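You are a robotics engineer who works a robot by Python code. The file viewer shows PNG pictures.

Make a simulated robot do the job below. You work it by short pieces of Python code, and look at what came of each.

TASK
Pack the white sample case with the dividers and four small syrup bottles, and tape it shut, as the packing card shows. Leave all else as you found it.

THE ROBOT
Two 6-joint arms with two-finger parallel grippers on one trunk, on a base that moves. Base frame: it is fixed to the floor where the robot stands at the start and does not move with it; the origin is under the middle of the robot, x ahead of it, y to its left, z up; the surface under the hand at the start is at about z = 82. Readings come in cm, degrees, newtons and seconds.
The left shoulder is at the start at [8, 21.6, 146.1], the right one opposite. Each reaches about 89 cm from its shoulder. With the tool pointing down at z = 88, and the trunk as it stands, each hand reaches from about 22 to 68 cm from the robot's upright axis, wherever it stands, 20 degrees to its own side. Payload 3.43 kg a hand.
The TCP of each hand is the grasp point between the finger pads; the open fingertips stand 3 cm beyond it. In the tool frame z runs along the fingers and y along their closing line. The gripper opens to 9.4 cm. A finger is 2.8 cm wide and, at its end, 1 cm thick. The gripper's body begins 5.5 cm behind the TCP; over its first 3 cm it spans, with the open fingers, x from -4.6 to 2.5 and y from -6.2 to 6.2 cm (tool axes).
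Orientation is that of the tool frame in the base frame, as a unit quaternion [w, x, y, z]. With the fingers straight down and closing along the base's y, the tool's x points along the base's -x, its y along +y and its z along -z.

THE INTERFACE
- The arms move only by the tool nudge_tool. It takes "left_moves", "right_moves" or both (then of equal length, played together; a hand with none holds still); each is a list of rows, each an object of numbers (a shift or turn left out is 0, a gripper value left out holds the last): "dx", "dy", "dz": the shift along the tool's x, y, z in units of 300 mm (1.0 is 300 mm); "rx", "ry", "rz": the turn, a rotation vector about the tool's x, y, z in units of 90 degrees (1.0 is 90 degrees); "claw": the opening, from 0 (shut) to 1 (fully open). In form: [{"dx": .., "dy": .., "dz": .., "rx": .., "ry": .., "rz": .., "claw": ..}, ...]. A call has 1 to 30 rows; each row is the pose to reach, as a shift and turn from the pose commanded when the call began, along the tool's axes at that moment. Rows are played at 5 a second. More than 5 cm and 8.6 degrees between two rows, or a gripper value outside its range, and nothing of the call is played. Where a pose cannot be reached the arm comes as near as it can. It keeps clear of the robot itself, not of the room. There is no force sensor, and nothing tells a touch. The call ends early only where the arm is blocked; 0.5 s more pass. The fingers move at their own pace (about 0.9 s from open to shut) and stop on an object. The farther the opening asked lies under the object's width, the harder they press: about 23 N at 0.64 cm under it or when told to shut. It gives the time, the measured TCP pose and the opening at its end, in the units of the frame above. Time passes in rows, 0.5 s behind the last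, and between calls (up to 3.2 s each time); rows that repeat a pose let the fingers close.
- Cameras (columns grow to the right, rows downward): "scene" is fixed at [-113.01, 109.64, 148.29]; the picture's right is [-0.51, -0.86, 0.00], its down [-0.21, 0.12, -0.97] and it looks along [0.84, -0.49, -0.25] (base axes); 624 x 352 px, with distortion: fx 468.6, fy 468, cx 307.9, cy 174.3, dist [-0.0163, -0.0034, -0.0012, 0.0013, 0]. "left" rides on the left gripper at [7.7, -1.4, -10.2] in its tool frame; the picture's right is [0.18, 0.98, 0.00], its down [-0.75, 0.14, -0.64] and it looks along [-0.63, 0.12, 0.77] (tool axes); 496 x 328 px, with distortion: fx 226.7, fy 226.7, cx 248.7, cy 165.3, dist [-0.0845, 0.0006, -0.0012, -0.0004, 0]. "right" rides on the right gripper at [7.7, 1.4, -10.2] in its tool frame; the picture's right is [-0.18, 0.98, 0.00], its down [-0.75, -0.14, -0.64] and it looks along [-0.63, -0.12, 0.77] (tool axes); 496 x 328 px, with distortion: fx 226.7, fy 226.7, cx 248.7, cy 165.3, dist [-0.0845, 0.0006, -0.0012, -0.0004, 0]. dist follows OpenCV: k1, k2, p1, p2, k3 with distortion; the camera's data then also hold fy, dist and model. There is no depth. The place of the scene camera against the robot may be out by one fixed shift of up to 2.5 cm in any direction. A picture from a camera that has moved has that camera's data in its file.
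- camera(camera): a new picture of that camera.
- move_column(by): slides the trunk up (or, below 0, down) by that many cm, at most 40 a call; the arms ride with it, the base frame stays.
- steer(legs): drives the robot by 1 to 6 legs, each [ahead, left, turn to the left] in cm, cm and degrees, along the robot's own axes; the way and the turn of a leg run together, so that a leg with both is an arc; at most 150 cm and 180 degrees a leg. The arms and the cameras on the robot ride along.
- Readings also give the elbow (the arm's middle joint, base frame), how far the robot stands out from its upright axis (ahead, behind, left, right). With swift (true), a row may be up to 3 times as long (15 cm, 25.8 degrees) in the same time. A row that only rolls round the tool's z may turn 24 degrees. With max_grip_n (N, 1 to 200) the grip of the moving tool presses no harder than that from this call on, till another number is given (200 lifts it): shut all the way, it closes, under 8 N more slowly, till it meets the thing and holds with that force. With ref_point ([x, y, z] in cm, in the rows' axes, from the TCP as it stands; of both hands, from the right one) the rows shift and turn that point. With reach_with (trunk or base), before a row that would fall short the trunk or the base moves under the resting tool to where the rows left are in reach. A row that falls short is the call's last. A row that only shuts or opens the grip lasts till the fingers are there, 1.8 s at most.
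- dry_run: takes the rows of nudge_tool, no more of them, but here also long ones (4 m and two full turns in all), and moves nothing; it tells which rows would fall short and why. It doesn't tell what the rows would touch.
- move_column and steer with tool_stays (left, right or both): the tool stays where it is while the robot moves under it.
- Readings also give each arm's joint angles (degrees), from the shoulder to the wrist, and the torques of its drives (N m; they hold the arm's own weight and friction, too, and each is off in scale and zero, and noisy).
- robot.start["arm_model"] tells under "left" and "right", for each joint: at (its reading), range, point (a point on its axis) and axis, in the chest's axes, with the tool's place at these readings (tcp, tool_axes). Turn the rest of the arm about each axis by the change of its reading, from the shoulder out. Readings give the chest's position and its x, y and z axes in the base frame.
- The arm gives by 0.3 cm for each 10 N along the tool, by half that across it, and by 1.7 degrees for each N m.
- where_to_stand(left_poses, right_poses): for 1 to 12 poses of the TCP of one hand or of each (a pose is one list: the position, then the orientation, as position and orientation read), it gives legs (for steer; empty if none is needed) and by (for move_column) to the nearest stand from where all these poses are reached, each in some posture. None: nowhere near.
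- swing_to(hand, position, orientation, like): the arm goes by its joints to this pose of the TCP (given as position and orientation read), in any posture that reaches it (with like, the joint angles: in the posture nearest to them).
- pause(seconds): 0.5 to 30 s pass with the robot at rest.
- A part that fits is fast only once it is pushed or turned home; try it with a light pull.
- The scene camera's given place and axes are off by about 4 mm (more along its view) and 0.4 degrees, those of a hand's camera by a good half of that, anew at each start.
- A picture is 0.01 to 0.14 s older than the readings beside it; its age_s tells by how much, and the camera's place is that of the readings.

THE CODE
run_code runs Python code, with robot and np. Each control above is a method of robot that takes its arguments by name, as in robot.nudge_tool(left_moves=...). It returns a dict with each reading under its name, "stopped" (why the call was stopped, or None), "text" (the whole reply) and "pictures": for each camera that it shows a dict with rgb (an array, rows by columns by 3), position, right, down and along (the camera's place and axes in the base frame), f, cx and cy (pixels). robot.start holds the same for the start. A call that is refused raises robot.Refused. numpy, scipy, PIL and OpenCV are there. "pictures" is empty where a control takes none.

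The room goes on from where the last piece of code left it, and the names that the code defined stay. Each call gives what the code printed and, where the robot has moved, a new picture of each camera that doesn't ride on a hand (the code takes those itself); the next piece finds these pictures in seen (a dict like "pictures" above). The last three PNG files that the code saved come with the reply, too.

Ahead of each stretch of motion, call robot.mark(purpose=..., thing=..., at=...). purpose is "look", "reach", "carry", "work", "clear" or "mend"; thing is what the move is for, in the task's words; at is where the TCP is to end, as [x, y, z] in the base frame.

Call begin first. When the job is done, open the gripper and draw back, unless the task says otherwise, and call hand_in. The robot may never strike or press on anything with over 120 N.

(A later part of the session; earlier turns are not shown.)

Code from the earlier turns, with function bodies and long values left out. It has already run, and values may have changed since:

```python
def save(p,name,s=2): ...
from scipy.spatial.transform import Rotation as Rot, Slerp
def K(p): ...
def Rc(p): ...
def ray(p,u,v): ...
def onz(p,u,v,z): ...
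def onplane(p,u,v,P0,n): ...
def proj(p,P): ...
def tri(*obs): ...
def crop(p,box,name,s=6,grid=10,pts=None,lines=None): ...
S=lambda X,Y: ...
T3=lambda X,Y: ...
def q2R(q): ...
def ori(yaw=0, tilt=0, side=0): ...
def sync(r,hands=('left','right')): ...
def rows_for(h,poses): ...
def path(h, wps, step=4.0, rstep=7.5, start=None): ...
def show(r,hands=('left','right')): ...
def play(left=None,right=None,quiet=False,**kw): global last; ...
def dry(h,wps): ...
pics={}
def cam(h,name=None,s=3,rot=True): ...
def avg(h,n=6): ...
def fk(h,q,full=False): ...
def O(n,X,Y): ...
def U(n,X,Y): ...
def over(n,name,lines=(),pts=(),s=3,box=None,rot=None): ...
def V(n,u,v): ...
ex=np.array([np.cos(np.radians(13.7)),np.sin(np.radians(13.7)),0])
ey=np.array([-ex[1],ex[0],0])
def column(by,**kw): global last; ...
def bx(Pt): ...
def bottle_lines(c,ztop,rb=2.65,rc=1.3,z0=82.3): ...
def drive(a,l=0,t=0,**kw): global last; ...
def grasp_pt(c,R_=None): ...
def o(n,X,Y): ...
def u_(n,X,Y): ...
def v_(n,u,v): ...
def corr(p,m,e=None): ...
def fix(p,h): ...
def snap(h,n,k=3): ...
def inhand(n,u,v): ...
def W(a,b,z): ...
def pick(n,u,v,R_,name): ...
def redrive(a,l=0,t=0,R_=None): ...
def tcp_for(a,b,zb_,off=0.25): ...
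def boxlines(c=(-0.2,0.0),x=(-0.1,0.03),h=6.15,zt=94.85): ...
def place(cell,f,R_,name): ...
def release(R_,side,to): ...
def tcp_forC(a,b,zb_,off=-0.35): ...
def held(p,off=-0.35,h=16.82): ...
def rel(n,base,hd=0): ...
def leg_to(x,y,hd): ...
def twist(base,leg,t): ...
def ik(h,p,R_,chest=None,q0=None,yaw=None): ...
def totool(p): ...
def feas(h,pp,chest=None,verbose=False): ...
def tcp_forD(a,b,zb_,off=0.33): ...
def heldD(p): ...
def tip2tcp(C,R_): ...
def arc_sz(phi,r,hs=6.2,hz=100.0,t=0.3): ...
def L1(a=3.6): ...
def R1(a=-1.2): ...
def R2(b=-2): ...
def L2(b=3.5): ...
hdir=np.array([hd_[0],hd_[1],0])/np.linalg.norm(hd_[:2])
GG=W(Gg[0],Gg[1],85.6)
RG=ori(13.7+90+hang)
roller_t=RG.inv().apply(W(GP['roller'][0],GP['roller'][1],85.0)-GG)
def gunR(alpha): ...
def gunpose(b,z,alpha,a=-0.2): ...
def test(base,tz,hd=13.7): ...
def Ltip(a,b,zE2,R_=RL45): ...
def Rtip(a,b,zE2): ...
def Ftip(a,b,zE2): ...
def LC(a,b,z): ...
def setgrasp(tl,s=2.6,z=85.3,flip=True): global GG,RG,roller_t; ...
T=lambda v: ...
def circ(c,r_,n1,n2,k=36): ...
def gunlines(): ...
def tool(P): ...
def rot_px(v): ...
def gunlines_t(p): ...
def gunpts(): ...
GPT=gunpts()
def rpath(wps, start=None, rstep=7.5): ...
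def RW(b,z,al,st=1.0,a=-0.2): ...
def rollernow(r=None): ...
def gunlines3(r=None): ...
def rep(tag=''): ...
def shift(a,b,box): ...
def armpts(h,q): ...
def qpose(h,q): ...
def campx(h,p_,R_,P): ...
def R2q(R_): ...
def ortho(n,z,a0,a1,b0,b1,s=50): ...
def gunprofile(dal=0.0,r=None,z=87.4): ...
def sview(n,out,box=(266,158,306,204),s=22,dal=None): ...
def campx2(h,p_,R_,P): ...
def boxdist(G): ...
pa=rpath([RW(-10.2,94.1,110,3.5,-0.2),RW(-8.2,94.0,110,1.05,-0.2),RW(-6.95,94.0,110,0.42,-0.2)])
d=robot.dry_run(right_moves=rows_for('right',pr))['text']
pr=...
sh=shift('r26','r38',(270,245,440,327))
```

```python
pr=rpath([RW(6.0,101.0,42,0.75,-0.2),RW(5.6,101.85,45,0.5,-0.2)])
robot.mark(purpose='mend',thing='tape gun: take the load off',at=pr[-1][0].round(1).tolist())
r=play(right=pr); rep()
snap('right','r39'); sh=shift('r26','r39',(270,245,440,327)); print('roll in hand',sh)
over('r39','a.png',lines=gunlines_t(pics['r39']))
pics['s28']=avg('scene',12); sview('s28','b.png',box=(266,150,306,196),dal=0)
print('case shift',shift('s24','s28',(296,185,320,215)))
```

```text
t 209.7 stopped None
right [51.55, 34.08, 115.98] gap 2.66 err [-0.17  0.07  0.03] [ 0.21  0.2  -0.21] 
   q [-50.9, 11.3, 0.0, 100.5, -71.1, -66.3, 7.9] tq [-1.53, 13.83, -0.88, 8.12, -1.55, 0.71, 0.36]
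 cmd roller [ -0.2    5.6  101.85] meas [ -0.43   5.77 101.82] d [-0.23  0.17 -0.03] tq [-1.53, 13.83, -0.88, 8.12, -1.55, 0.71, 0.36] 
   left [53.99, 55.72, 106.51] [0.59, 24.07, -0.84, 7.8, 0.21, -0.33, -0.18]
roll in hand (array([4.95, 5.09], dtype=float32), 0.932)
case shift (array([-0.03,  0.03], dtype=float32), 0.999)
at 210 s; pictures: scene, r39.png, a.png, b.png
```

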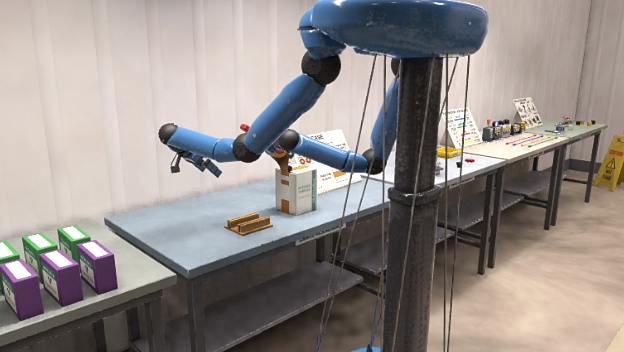

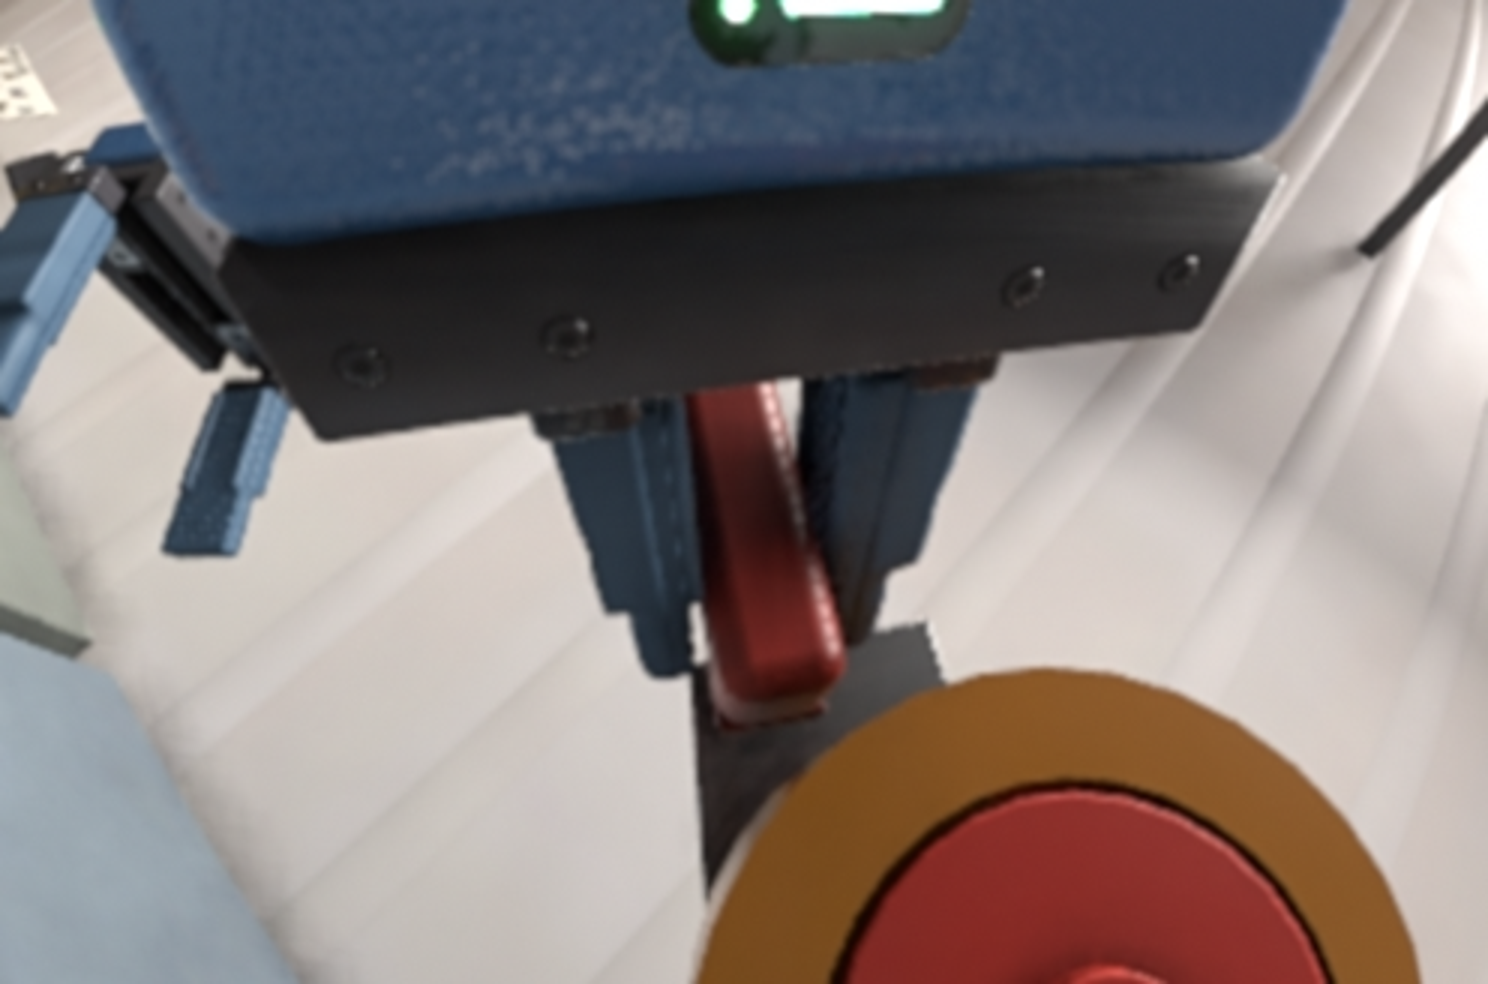

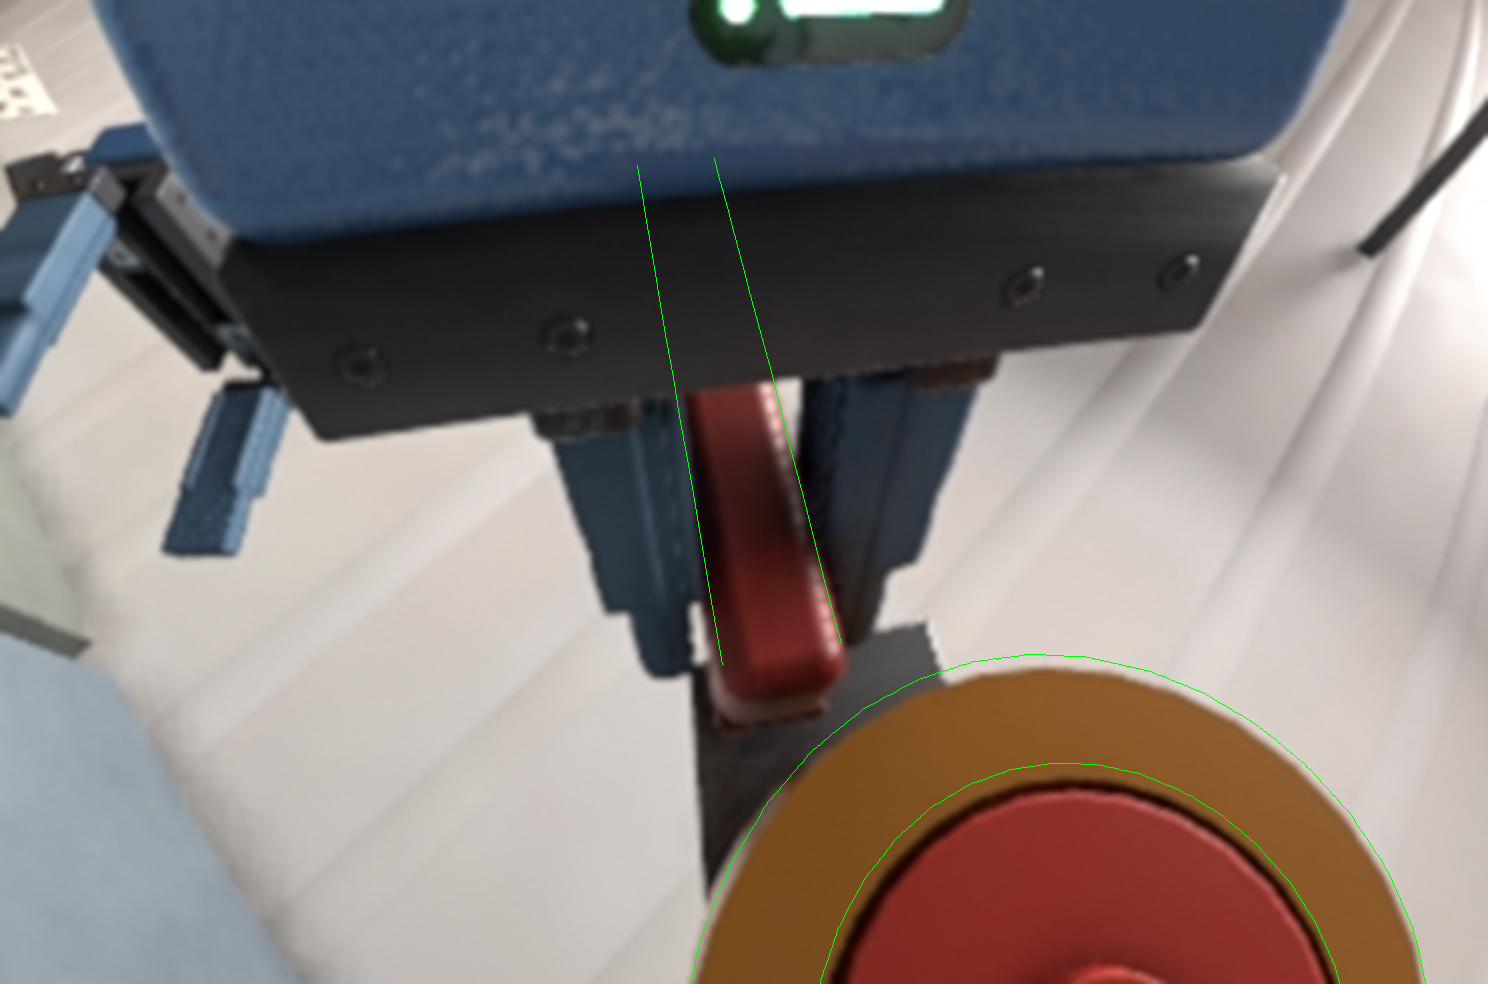

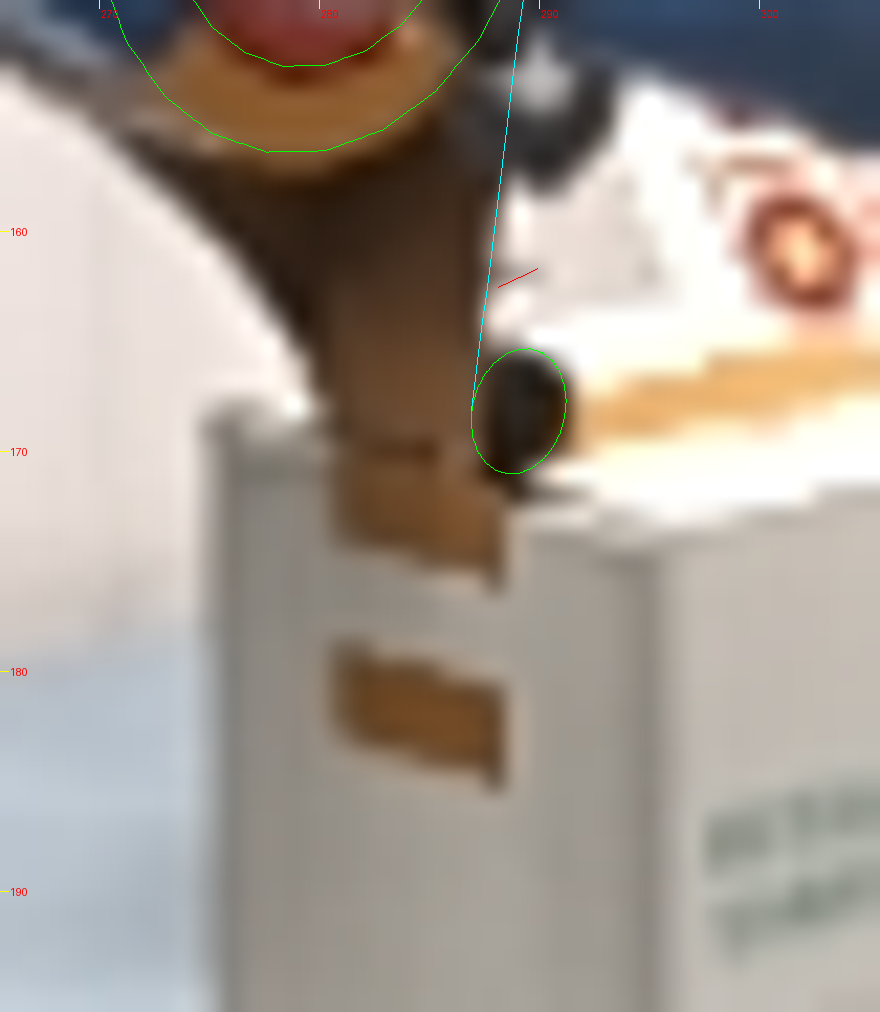

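```python
pr=rpath([RW(6.3,101.8,44,0.4,-0.1),RW(6.9,101.35,42,0.45,-0.1),RW(7.05,100.6,41,0.45,-0.1),RW(6.75,100.0,40,0.4,-0.1),RW(6.45,99.5,40,0.4,-0.1),RW(6.45,98.2,40,0.45,-0.1)])
robot.mark(purpose='mend',thing='second strip of tape down the left end',at=pr[-1][0].round(1).tolist())
r=play(right=pr); rep()
snap('right','r40'); sh=shift('r26','r40',(270,245,440,327)); print('roll in hand',sh)
pics['s29']=avg('scene',12); sview('s29','b.png')
print('case shift',shift('s24','s29',(296,185,320,215)))
```

```text
t 212.6 stopped None
right [50.95, 36.32, 110.98] gap 2.71 err [-0.39  0.32 -0.09] [1.81 0.78 0.24] 
   q [-52.6, 12.6, 0.0, 89.6, -76.4, -64.9, 15.6] tq [0.83, 14.34, -0.68, 9.29, -2.89, -0.08, -0.63]
 cmd roller [-0.1   6.45 98.2 ] meas [-0.41  7.3  97.62] d [-0.31  0.85 -0.58] tq [0.83, 14.34, -0.68, 9.29, -2.89, -0.08, -0.63] 
   left [54.0, 55.8, 106.46] [0.74, 24.33, -0.84, 7.6, 0.24, -0.33, -0.19]
roll in hand (array([-2.26, 10.55], dtype=float32), 0.934)
case shift (array([-0.03,  0.02], dtype=float32), 0.998)
at 213 s; pictures: scene, r40.png, b.png
```

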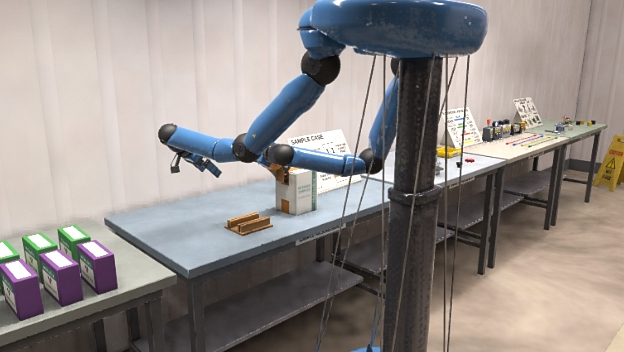

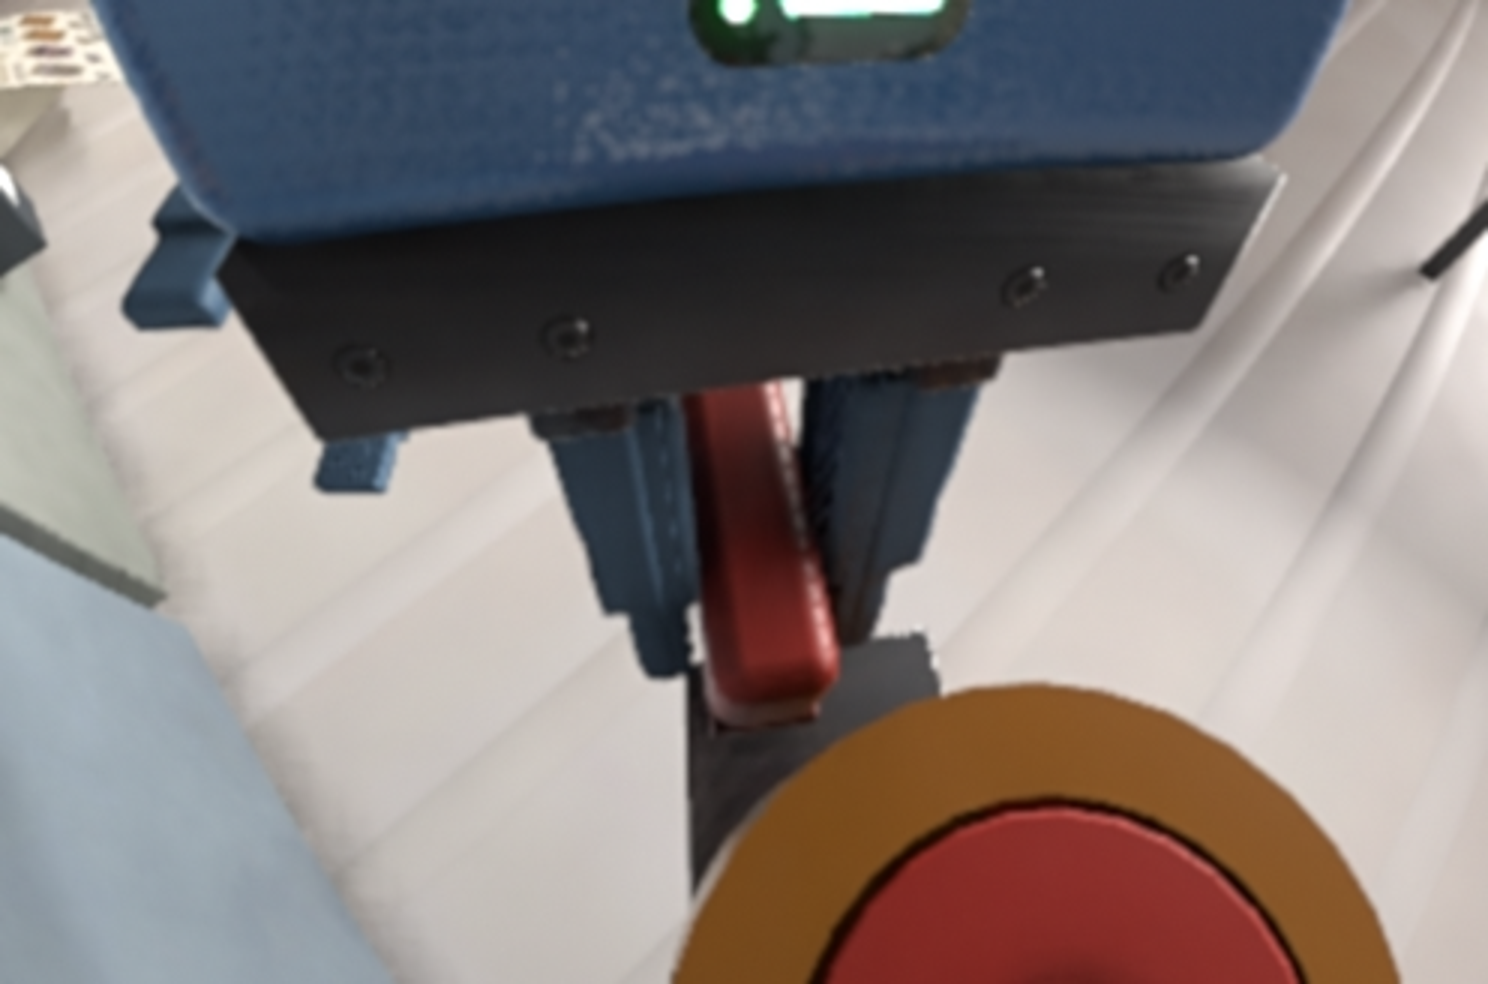

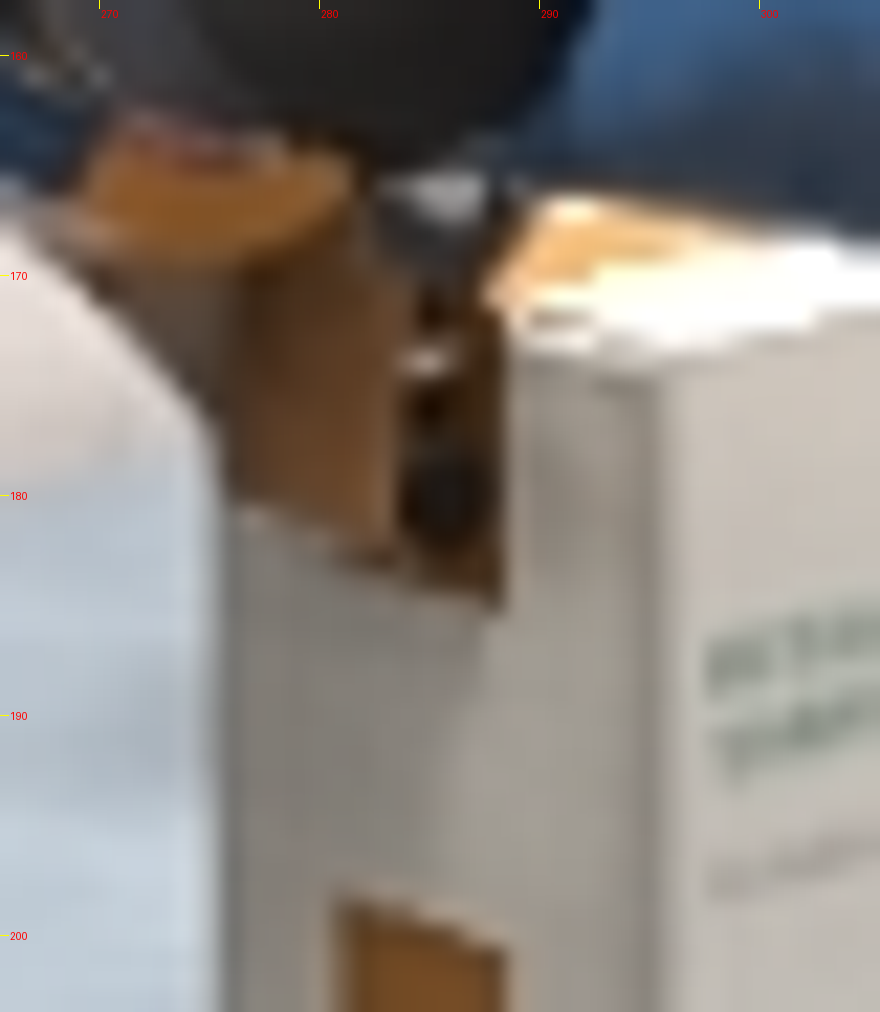

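```python
pr=rpath([RW(6.45,96.1,40,0.55,-0.1)])
robot.mark(purpose='mend',thing='second strip of tape down the left end',at=pr[-1][0].round(1).tolist())
pr+=rpath([RW(6.6,96.5,58,0.5,-0.1),RW(6.55,96.7,62,0.5,-0.1)],start=pr[-1][:2],rstep=3.6)
r=play(right=pr); rep()
snap('right','r41'); sh=shift('r26','r41',(270,245,440,327)); print('roll in hand',sh)
pics['s30']=avg('scene',16); sview('s30','b.png')
snap('left','l62'); over('l62','a.png',box=(240,140,340,280),s=8)
print('case shift',shift('s24','s30',(296,185,320,215)))
```

```text
t 215.3 stopped None
right [52.52, 30.74, 114.09] gap 2.71 err [-0.19  0.37 -0.05] [1.72 0.74 0.26] 
   q [-46.1, 5.5, 0.0, 106.5, -63.9, -60.9, 22.1] tq [0.82, 12.82, -0.68, 9.17, -2.86, 0.6, -0.57]
 cmd roller [-0.1   6.55 96.7 ] meas [-0.25  7.52 96.37] d [-0.15  0.97 -0.33] tq [0.82, 12.82, -0.68, 9.17, -2.86, 0.6, -0.57] 
   left [53.98, 55.78, 106.48] [0.76, 23.88, -0.87, 7.62, 0.22, -0.32, -0.18]
roll in hand (array([-3.29, 11.08], dtype=float32), 0.941)
case shift (array([-0.02, -0.02], dtype=float32), 0.998)
at 215 s; pictures: scene, b.png, l62.png, a.png
```

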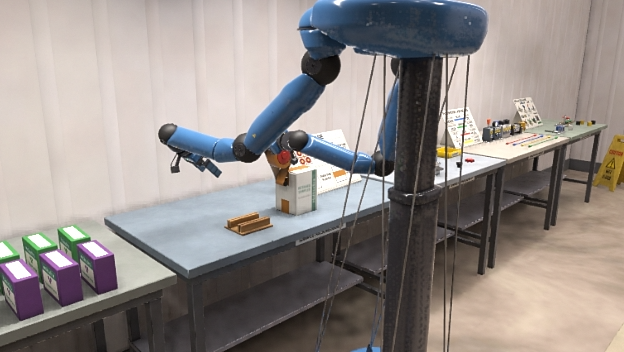

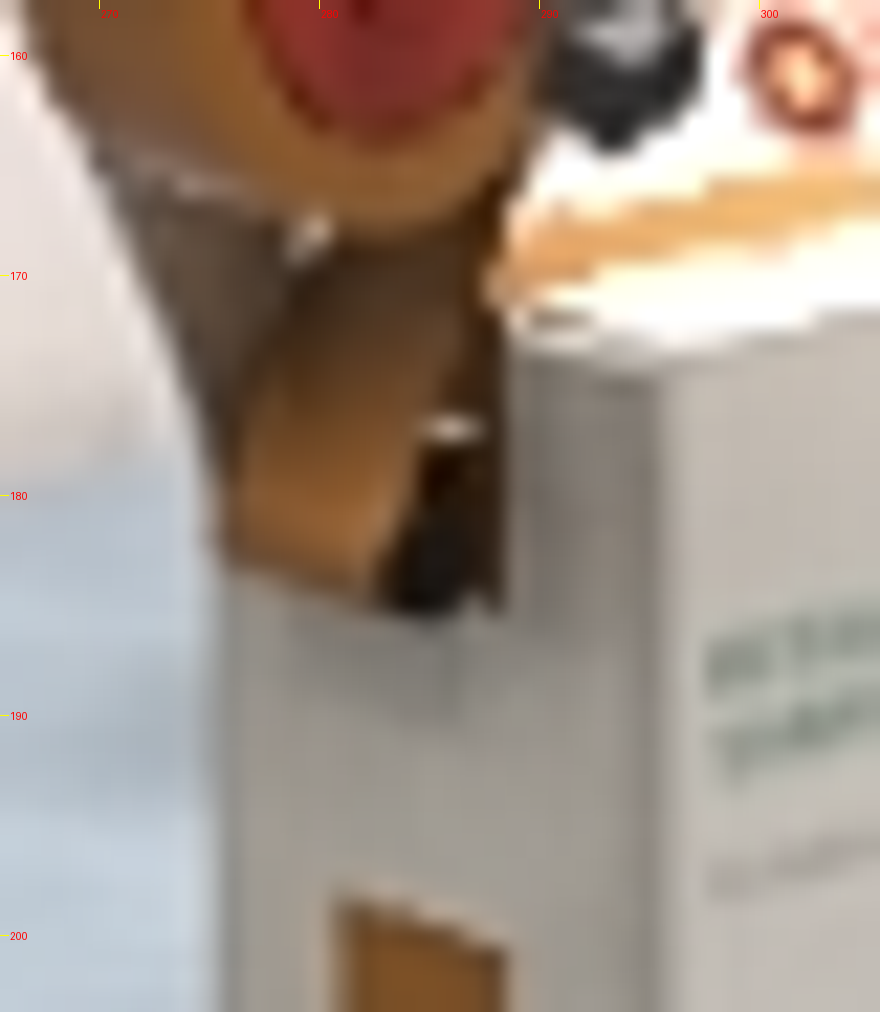

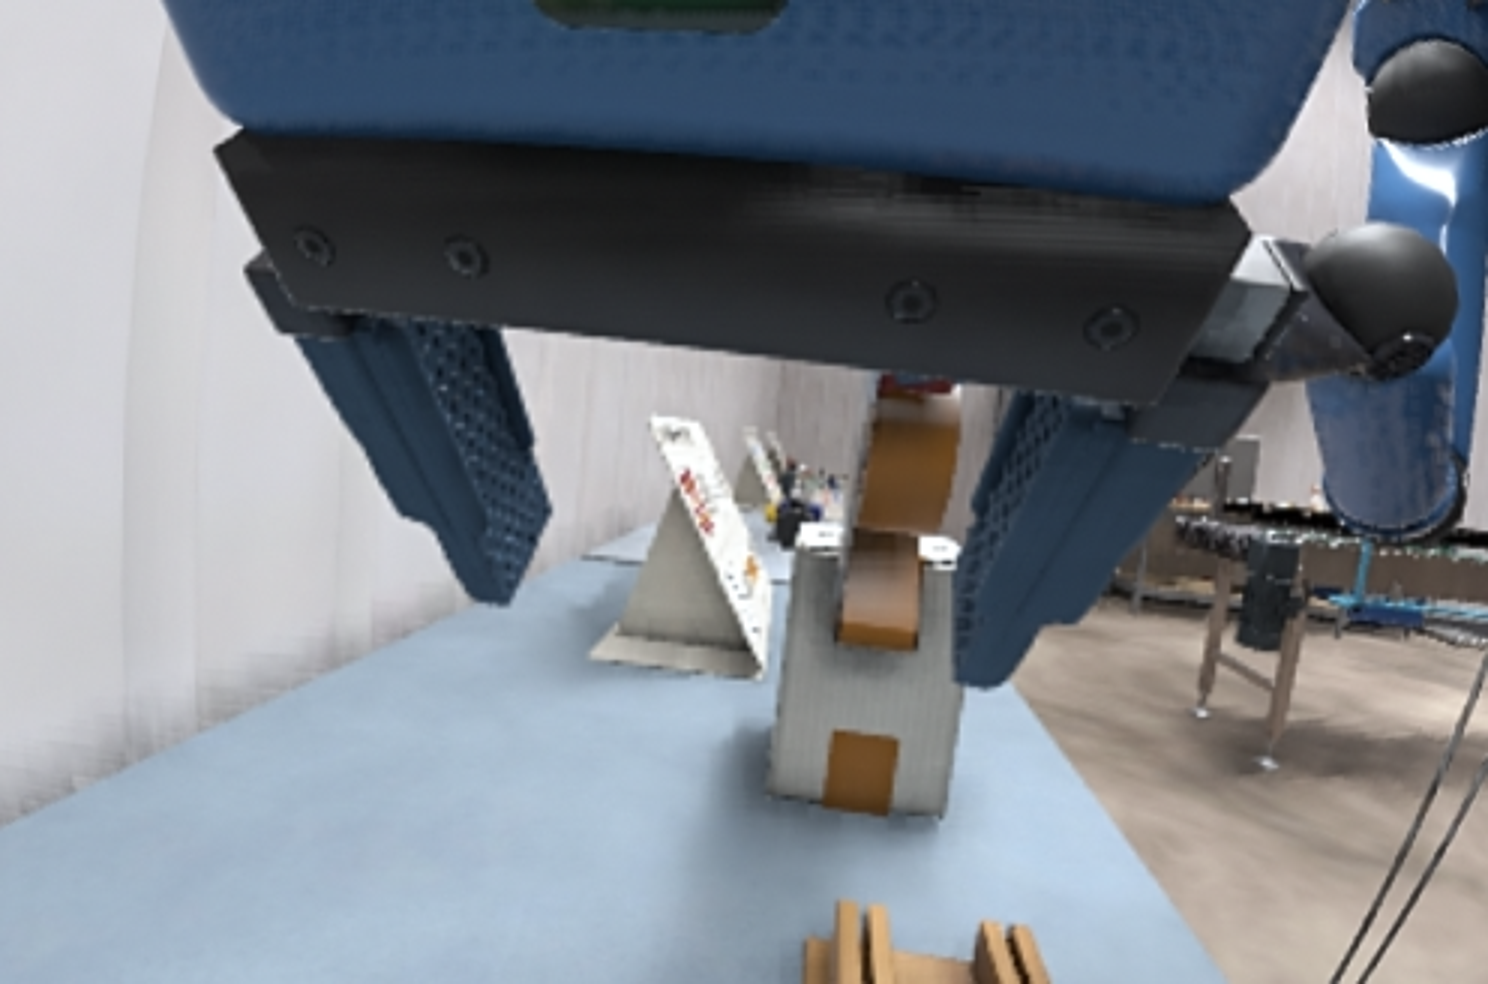

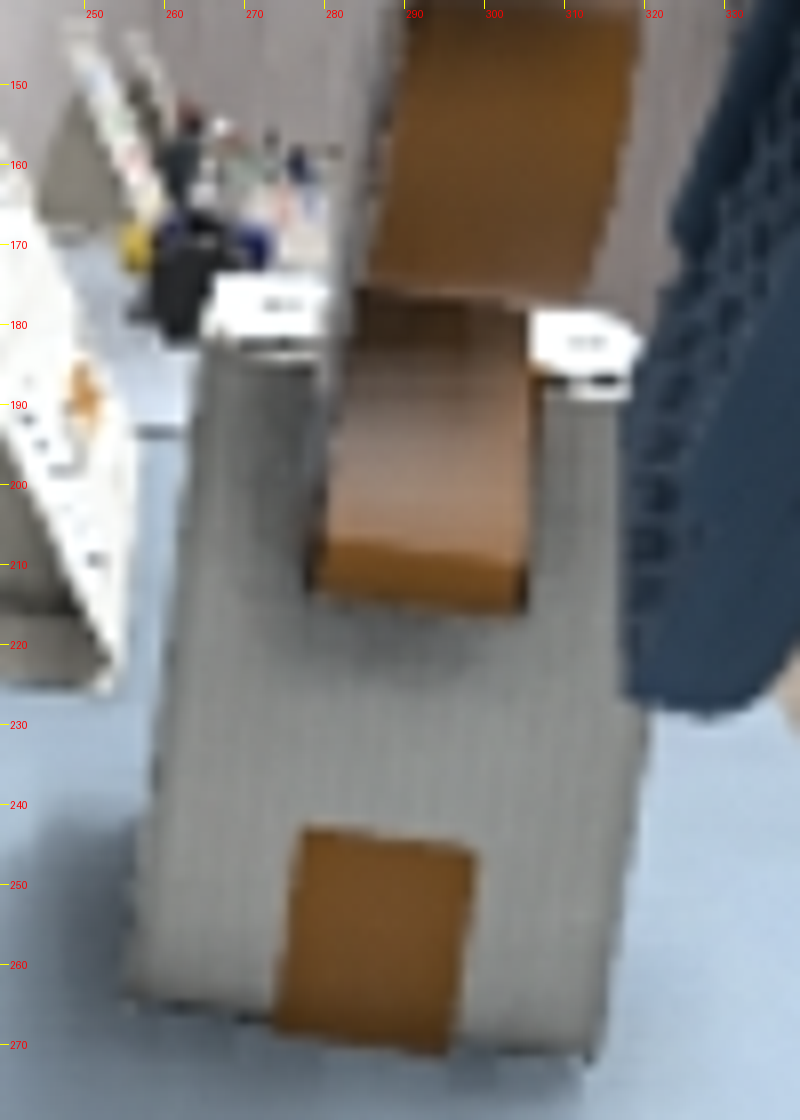

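```python
pr=rpath([RW(8.6,97.2,61,0.8,-0.1),RW(10.2,99.5,63,1.4,-0.1)])
robot.mark(purpose='clear',thing='tape gun off the case',at=pr[-1][0].round(1).tolist())
r=play(right=pr); rep()
pics['s31']=avg('scene',16); sview('s31','b.png',box=(262,155,306,204),s=20)
snap('left','l63'); over('l63','a.png',box=(240,140,340,280),s=8)
```

```text
t 217.0 stopped None
right [51.82, 33.88, 117.05] gap 2.62 err [-0.09  0.26 -0.04] [-0.    0.17 -0.  ] 
   q [-49.4, 10.8, 0.0, 105.1, -64.6, -65.5, 19.2] tq [-1.11, 14.51, -0.7, 9.26, -2.23, 1.3, -0.06]
 cmd roller [-0.1 10.2 99.5] meas [-0.18 10.49 99.45] d [-0.08  0.29 -0.05] tq [-1.11, 14.51, -0.7, 9.26, -2.23, 1.3, -0.06] 
   left [54.01, 55.75, 106.47] [0.69, 24.15, -0.81, 7.65, 0.24, -0.34, -0.18]
at 217 s; pictures: scene, b.png, l63.png, a.png
```

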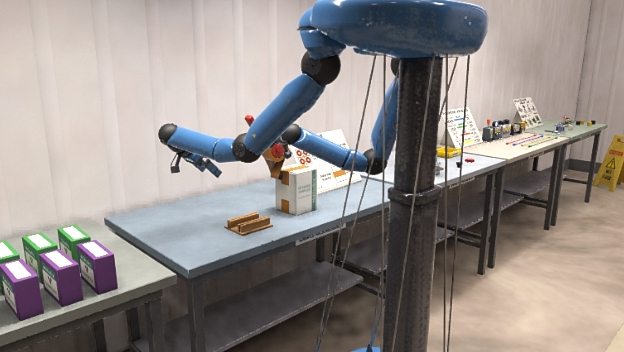

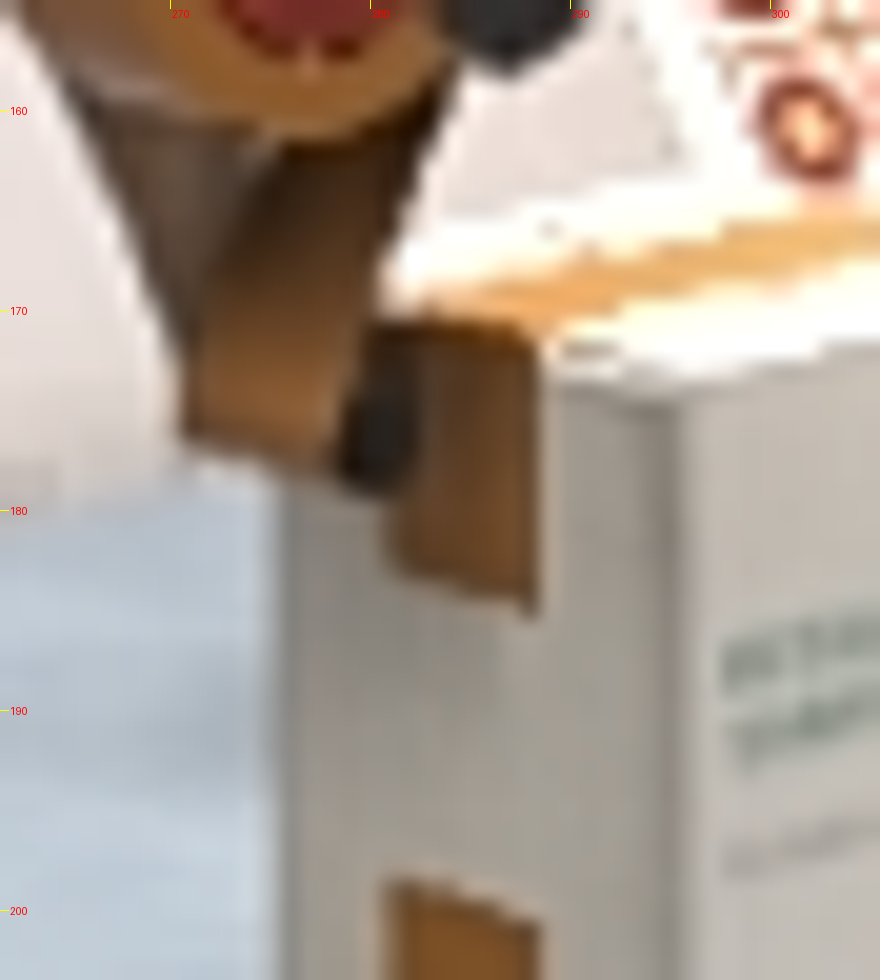

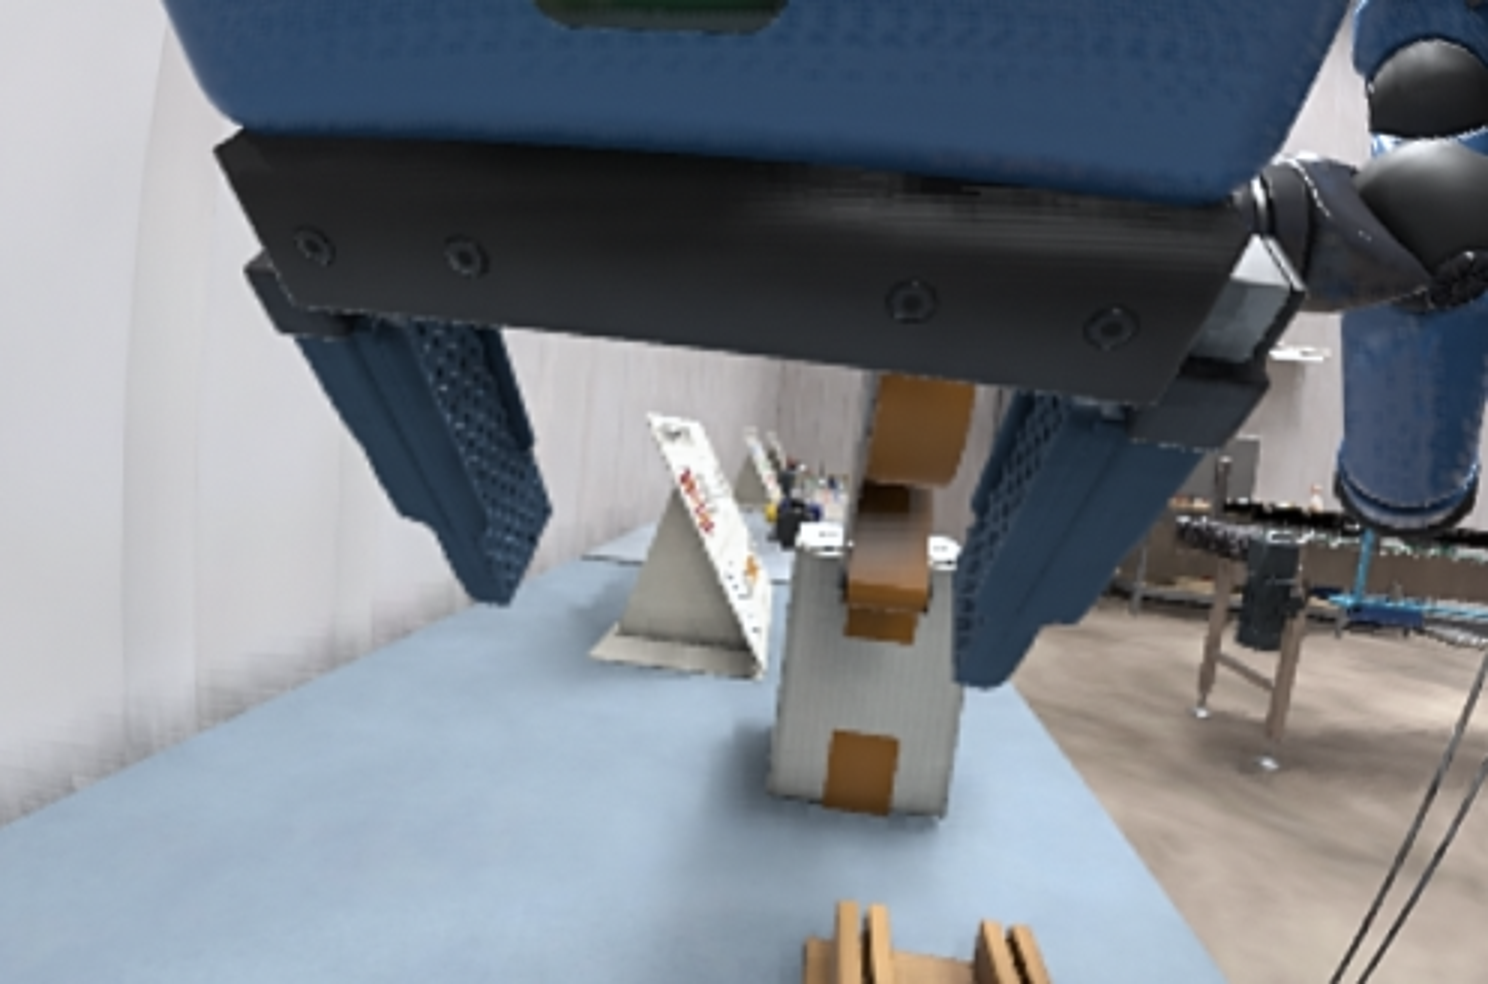

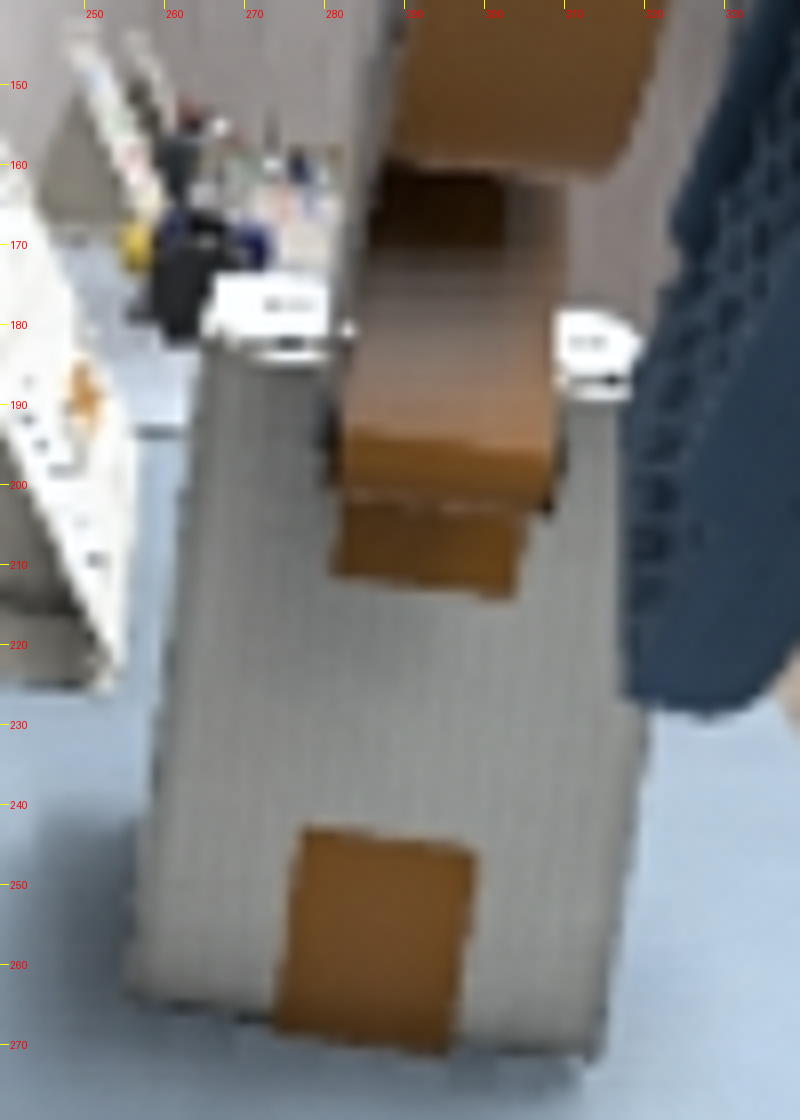

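```python
snap('right','r42'); print(shift('r26','r42',(270,245,440,327)))
GG2=GG+0.42*(hdir[0]*ex+hdir[1]*ey)
c_end=GG2+RG.apply(roller_t)
sl=Slerp([0,1],Rot.concatenate([gunR(100),RG]))
pr=rpath([(W(-0.3,9.0,105),gunR(72),3.0),(W(-0.8,3,107),gunR(85),3.2),(W(-2,-10,106),sl(0.12),3.6),(W(-3.2,-17,99),sl(0.55),3.6),(c_end+[0,0,5],RG,3.0),(c_end+[0,0,1.2],RG,1.9)])
qs=feas('right',pr)
for (p_,R_,c),q in zip(pr,qs):
    G=np.array([bx(x) for x in p_+R_.apply(GPT)]); print(bx(p_).round(1),'min z %.1f box %.1f max ex %.1f'%(G[:,2].min(),boxdist(G),G[:,0].max()),q.round())
print(ik('right',GG2,RG,q0=qs[-1]))
print(len(pr),robot.dry_run(right_moves=rows_for('right',pr[:29]+[(GG2,RG,None)]))['text'])
```

```text
(array([1.96, 8.79], dtype=float32), 0.947)
right 26 rows; max err 0.0 at 0 max dq [ 8.5   4.3   0.   12.81  8.41  6.13  4.  ] 
  min [-47.11   1.95   0.    30.35 -59.34 -96.4    5.01] 
  max [ 37.96  41.72   0.   140.5    8.27 -66.74  42.8 ]
[ -1.   16.7 120.5] min z 101.1 box 2.7 max ex 2.6 [-47.  10.   0. 113. -59. -67.  15.]
[ -1.1  14.7 123.7] min z 103.8 box 4.0 max ex 2.5 [-45.  10.   0. 120. -54. -69.  12.]
[ -1.3  11.2 124.7] min z 104.5 box 3.9 max ex 2.3 [-41.   8.   0. 125. -49. -68.  11.]
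[ -1.4   7.8 125.7] min z 105.1 box 4.4 max ex 2.2 [-36.   6.   0. 131. -42. -68.  10.]
[ -1.6   4.3 126.5] min z 105.8 box 5.1 max ex 2.0 [-30.   4.   0. 135. -35. -67.   8.]
[ -1.3   0.2 126.4] min z 105.5 box 4.8 max ex 2.6 [-23.   3.   0. 138. -28. -68.   8.]
[ -1.   -3.9 126.1] min z 105.2 box 4.5 max ex 3.2 [-15.   2.   0. 140. -19. -69.   7.]
[ -0.8  -8.1 125.7] min z 105.0 box 4.3 max ex 3.7 [ -6.   2.   0. 140. -11. -70.   6.]
[ -0.6 -12.2 125.1] min z 104.7 box 4.0 max ex 4.1 [  2.   2.   0. 140.  -3. -72.   6.]
[ -0.5 -16.3 124.5] min z 104.4 box 4.9 max ex 4.4 [ 11.   4.   0. 139.   5. -74.   5.]
[  0.3 -18.6 122.8] min z 103.2 box 4.8 max ex 5.8 [ 13.   6.   0. 135.   5. -78.   8.]
[  0.9 -21.  121.1] min z 101.9 box 5.1 max ex 6.9 [ 16.   8.   0. 132.   5. -82.  12.]
[  1.4 -23.3 119.1] min z 100.7 box 5.4 max ex 7.7 [ 18.  11.   0. 128.   5. -85.  15.]
[  1.8 -25.6 117.1] min z 99.6 box 5.9 max ex 8.3 [ 20.  13.   0. 123.   6. -88.  17.]
[  1.9 -27.9 114.9] min z 98.4 box 6.6 max ex 8.5 [ 23.  15.   0. 118.   6. -90.  20.]
[  1.9 -30.1 112.6] min z 97.2 box 7.5 max ex 8.4 [ 25.  17.   0. 113.   6. -92.  22.]
[  1.7 -32.2 110.3] min z 96.1 box 8.5 max ex 8.0 [ 27.  19.   0. 107.   6. -94.  25.]
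[  1.4 -33.7 107.5] min z 94.8 box 8.9 max ex 7.4 [ 29.  21.   0. 100.   6. -95.  28.]
[  1.  -35.1 104.7] min z 93.4 box 9.4 max ex 6.5 [ 30.  23.   0.  93.   6. -96.  31.]
[  0.3 -36.3 101.8] min z 92.1 box 9.9 max ex 5.3 [ 32.  25.   0.  86.   7. -96.  33.]
[ -0.5 -37.4  99. ] min z 90.8 box 10.5 max ex 3.7 [ 33.  27.   0.  78.   7. -96.  36.]
[ -1.5 -38.3  96.2] min z 89.6 box 11.0 max ex 1.9 [ 35.  30.   0.  69.   7. -96.  38.]
[ -2.6 -39.1  93.5] min z 88.4 box 11.6 max ex -0.1 [ 36.  33.   0.  59.   8. -95.  41.]
[ -3.9 -39.6  90.8] min z 87.2 box 12.2 max ex -2.3 [ 38.  37.   0.  46.   8. -92.  43.]
[ -3.9 -39.6  88.9] min z 85.3 box 12.2 max ex -2.3 [ 38.  39.   0.  39.   8. -87.  42.]
[ -3.9 -39.6  87. ] min z 83.4 box 12.2 max ex -2.3 [ 38.  42.   0.  30.   8. -81.  41.]
(array([ 37.96,  45.73,   0.  ,  19.98,   8.47, -74.7 ,  40.27]), np.float64(2.2040654519981937e-14))
26 every row is in reach
at 217 s; pictures: scene, r42.png
```

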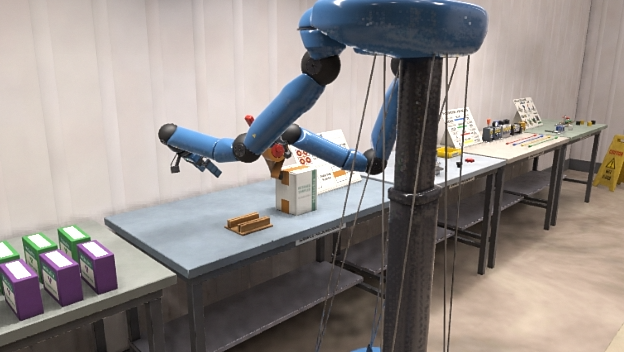

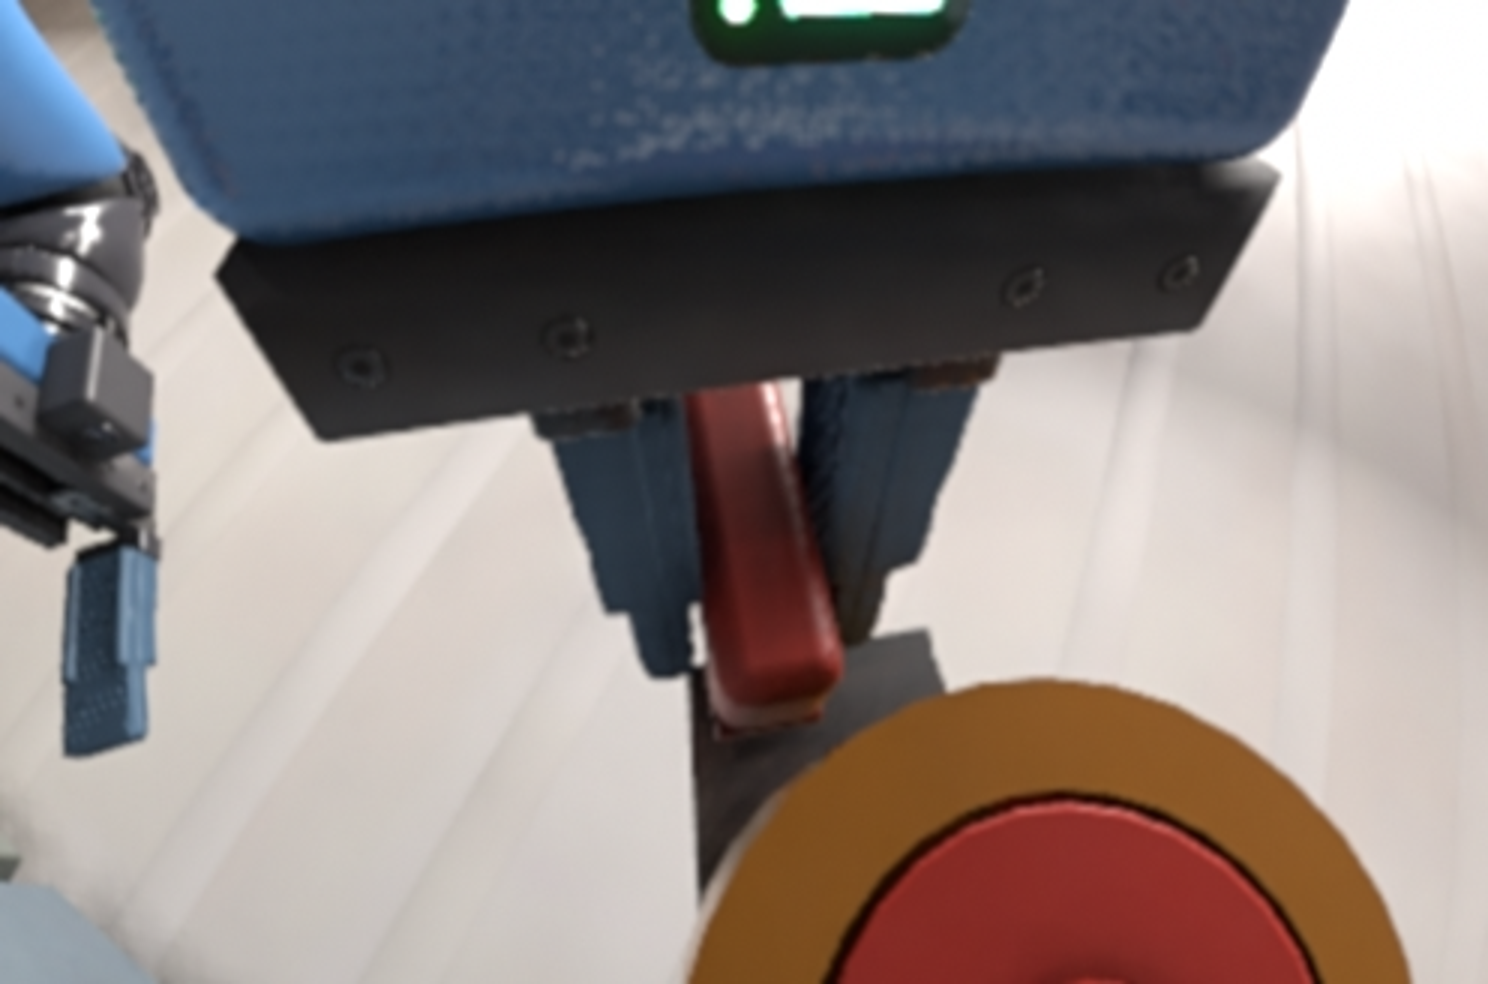

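```python
GG2=GG+0.2*(hdir[0]*ex+hdir[1]*ey)-0.2*ex
c_end=GG2+RG.apply(roller_t)
pr=rpath([(W(-0.3,9.5,105),gunR(72),3.0),(W(-0.8,3,107),gunR(85),3.2),(W(-2,-10,106),sl(0.12),3.6),(W(-3.2,-17,99),sl(0.55),3.6),(c_end+[0,0,5],RG,3.0),(c_end+[0,0,1.2],RG,1.9)])
robot.mark(purpose='carry',thing='tape gun back to its place',at=GG2.round(1).tolist())
r=play(right=pr)
snap('right','r43'); print(shift('r26','r43',(270,245,440,327)),shift('r25','r43',(270,245,440,327)))
over('r43','a.png',lines=gunlines_t(pics['r43']))
pics['s32']=avg('scene',10); over('s32','b.png',box=(260,140,400,220),s=8)
snap('left','l64',k=8); over('l64','c.png',box=(245,150,335,280),s=9)
```

```text
t 222.7 stopped None
right [62.23, -23.64, 87.01] gap 2.62 err [-0.29 -0.05  0.01] [-0.26 -0.35 -0.32] 
   q [37.9, 38.8, 0.0, 35.8, 8.2, -82.9, 41.9] tq [-1.79, 20.47, -0.6, 7.43, -0.18, -0.41, 0.2]
(array([ 18.78, -16.81], dtype=float32), 0.281) (array([ 1.3 , 10.04], dtype=float32), 0.975)
at 223 s; pictures: scene, b.png, l64.png, c.png
```

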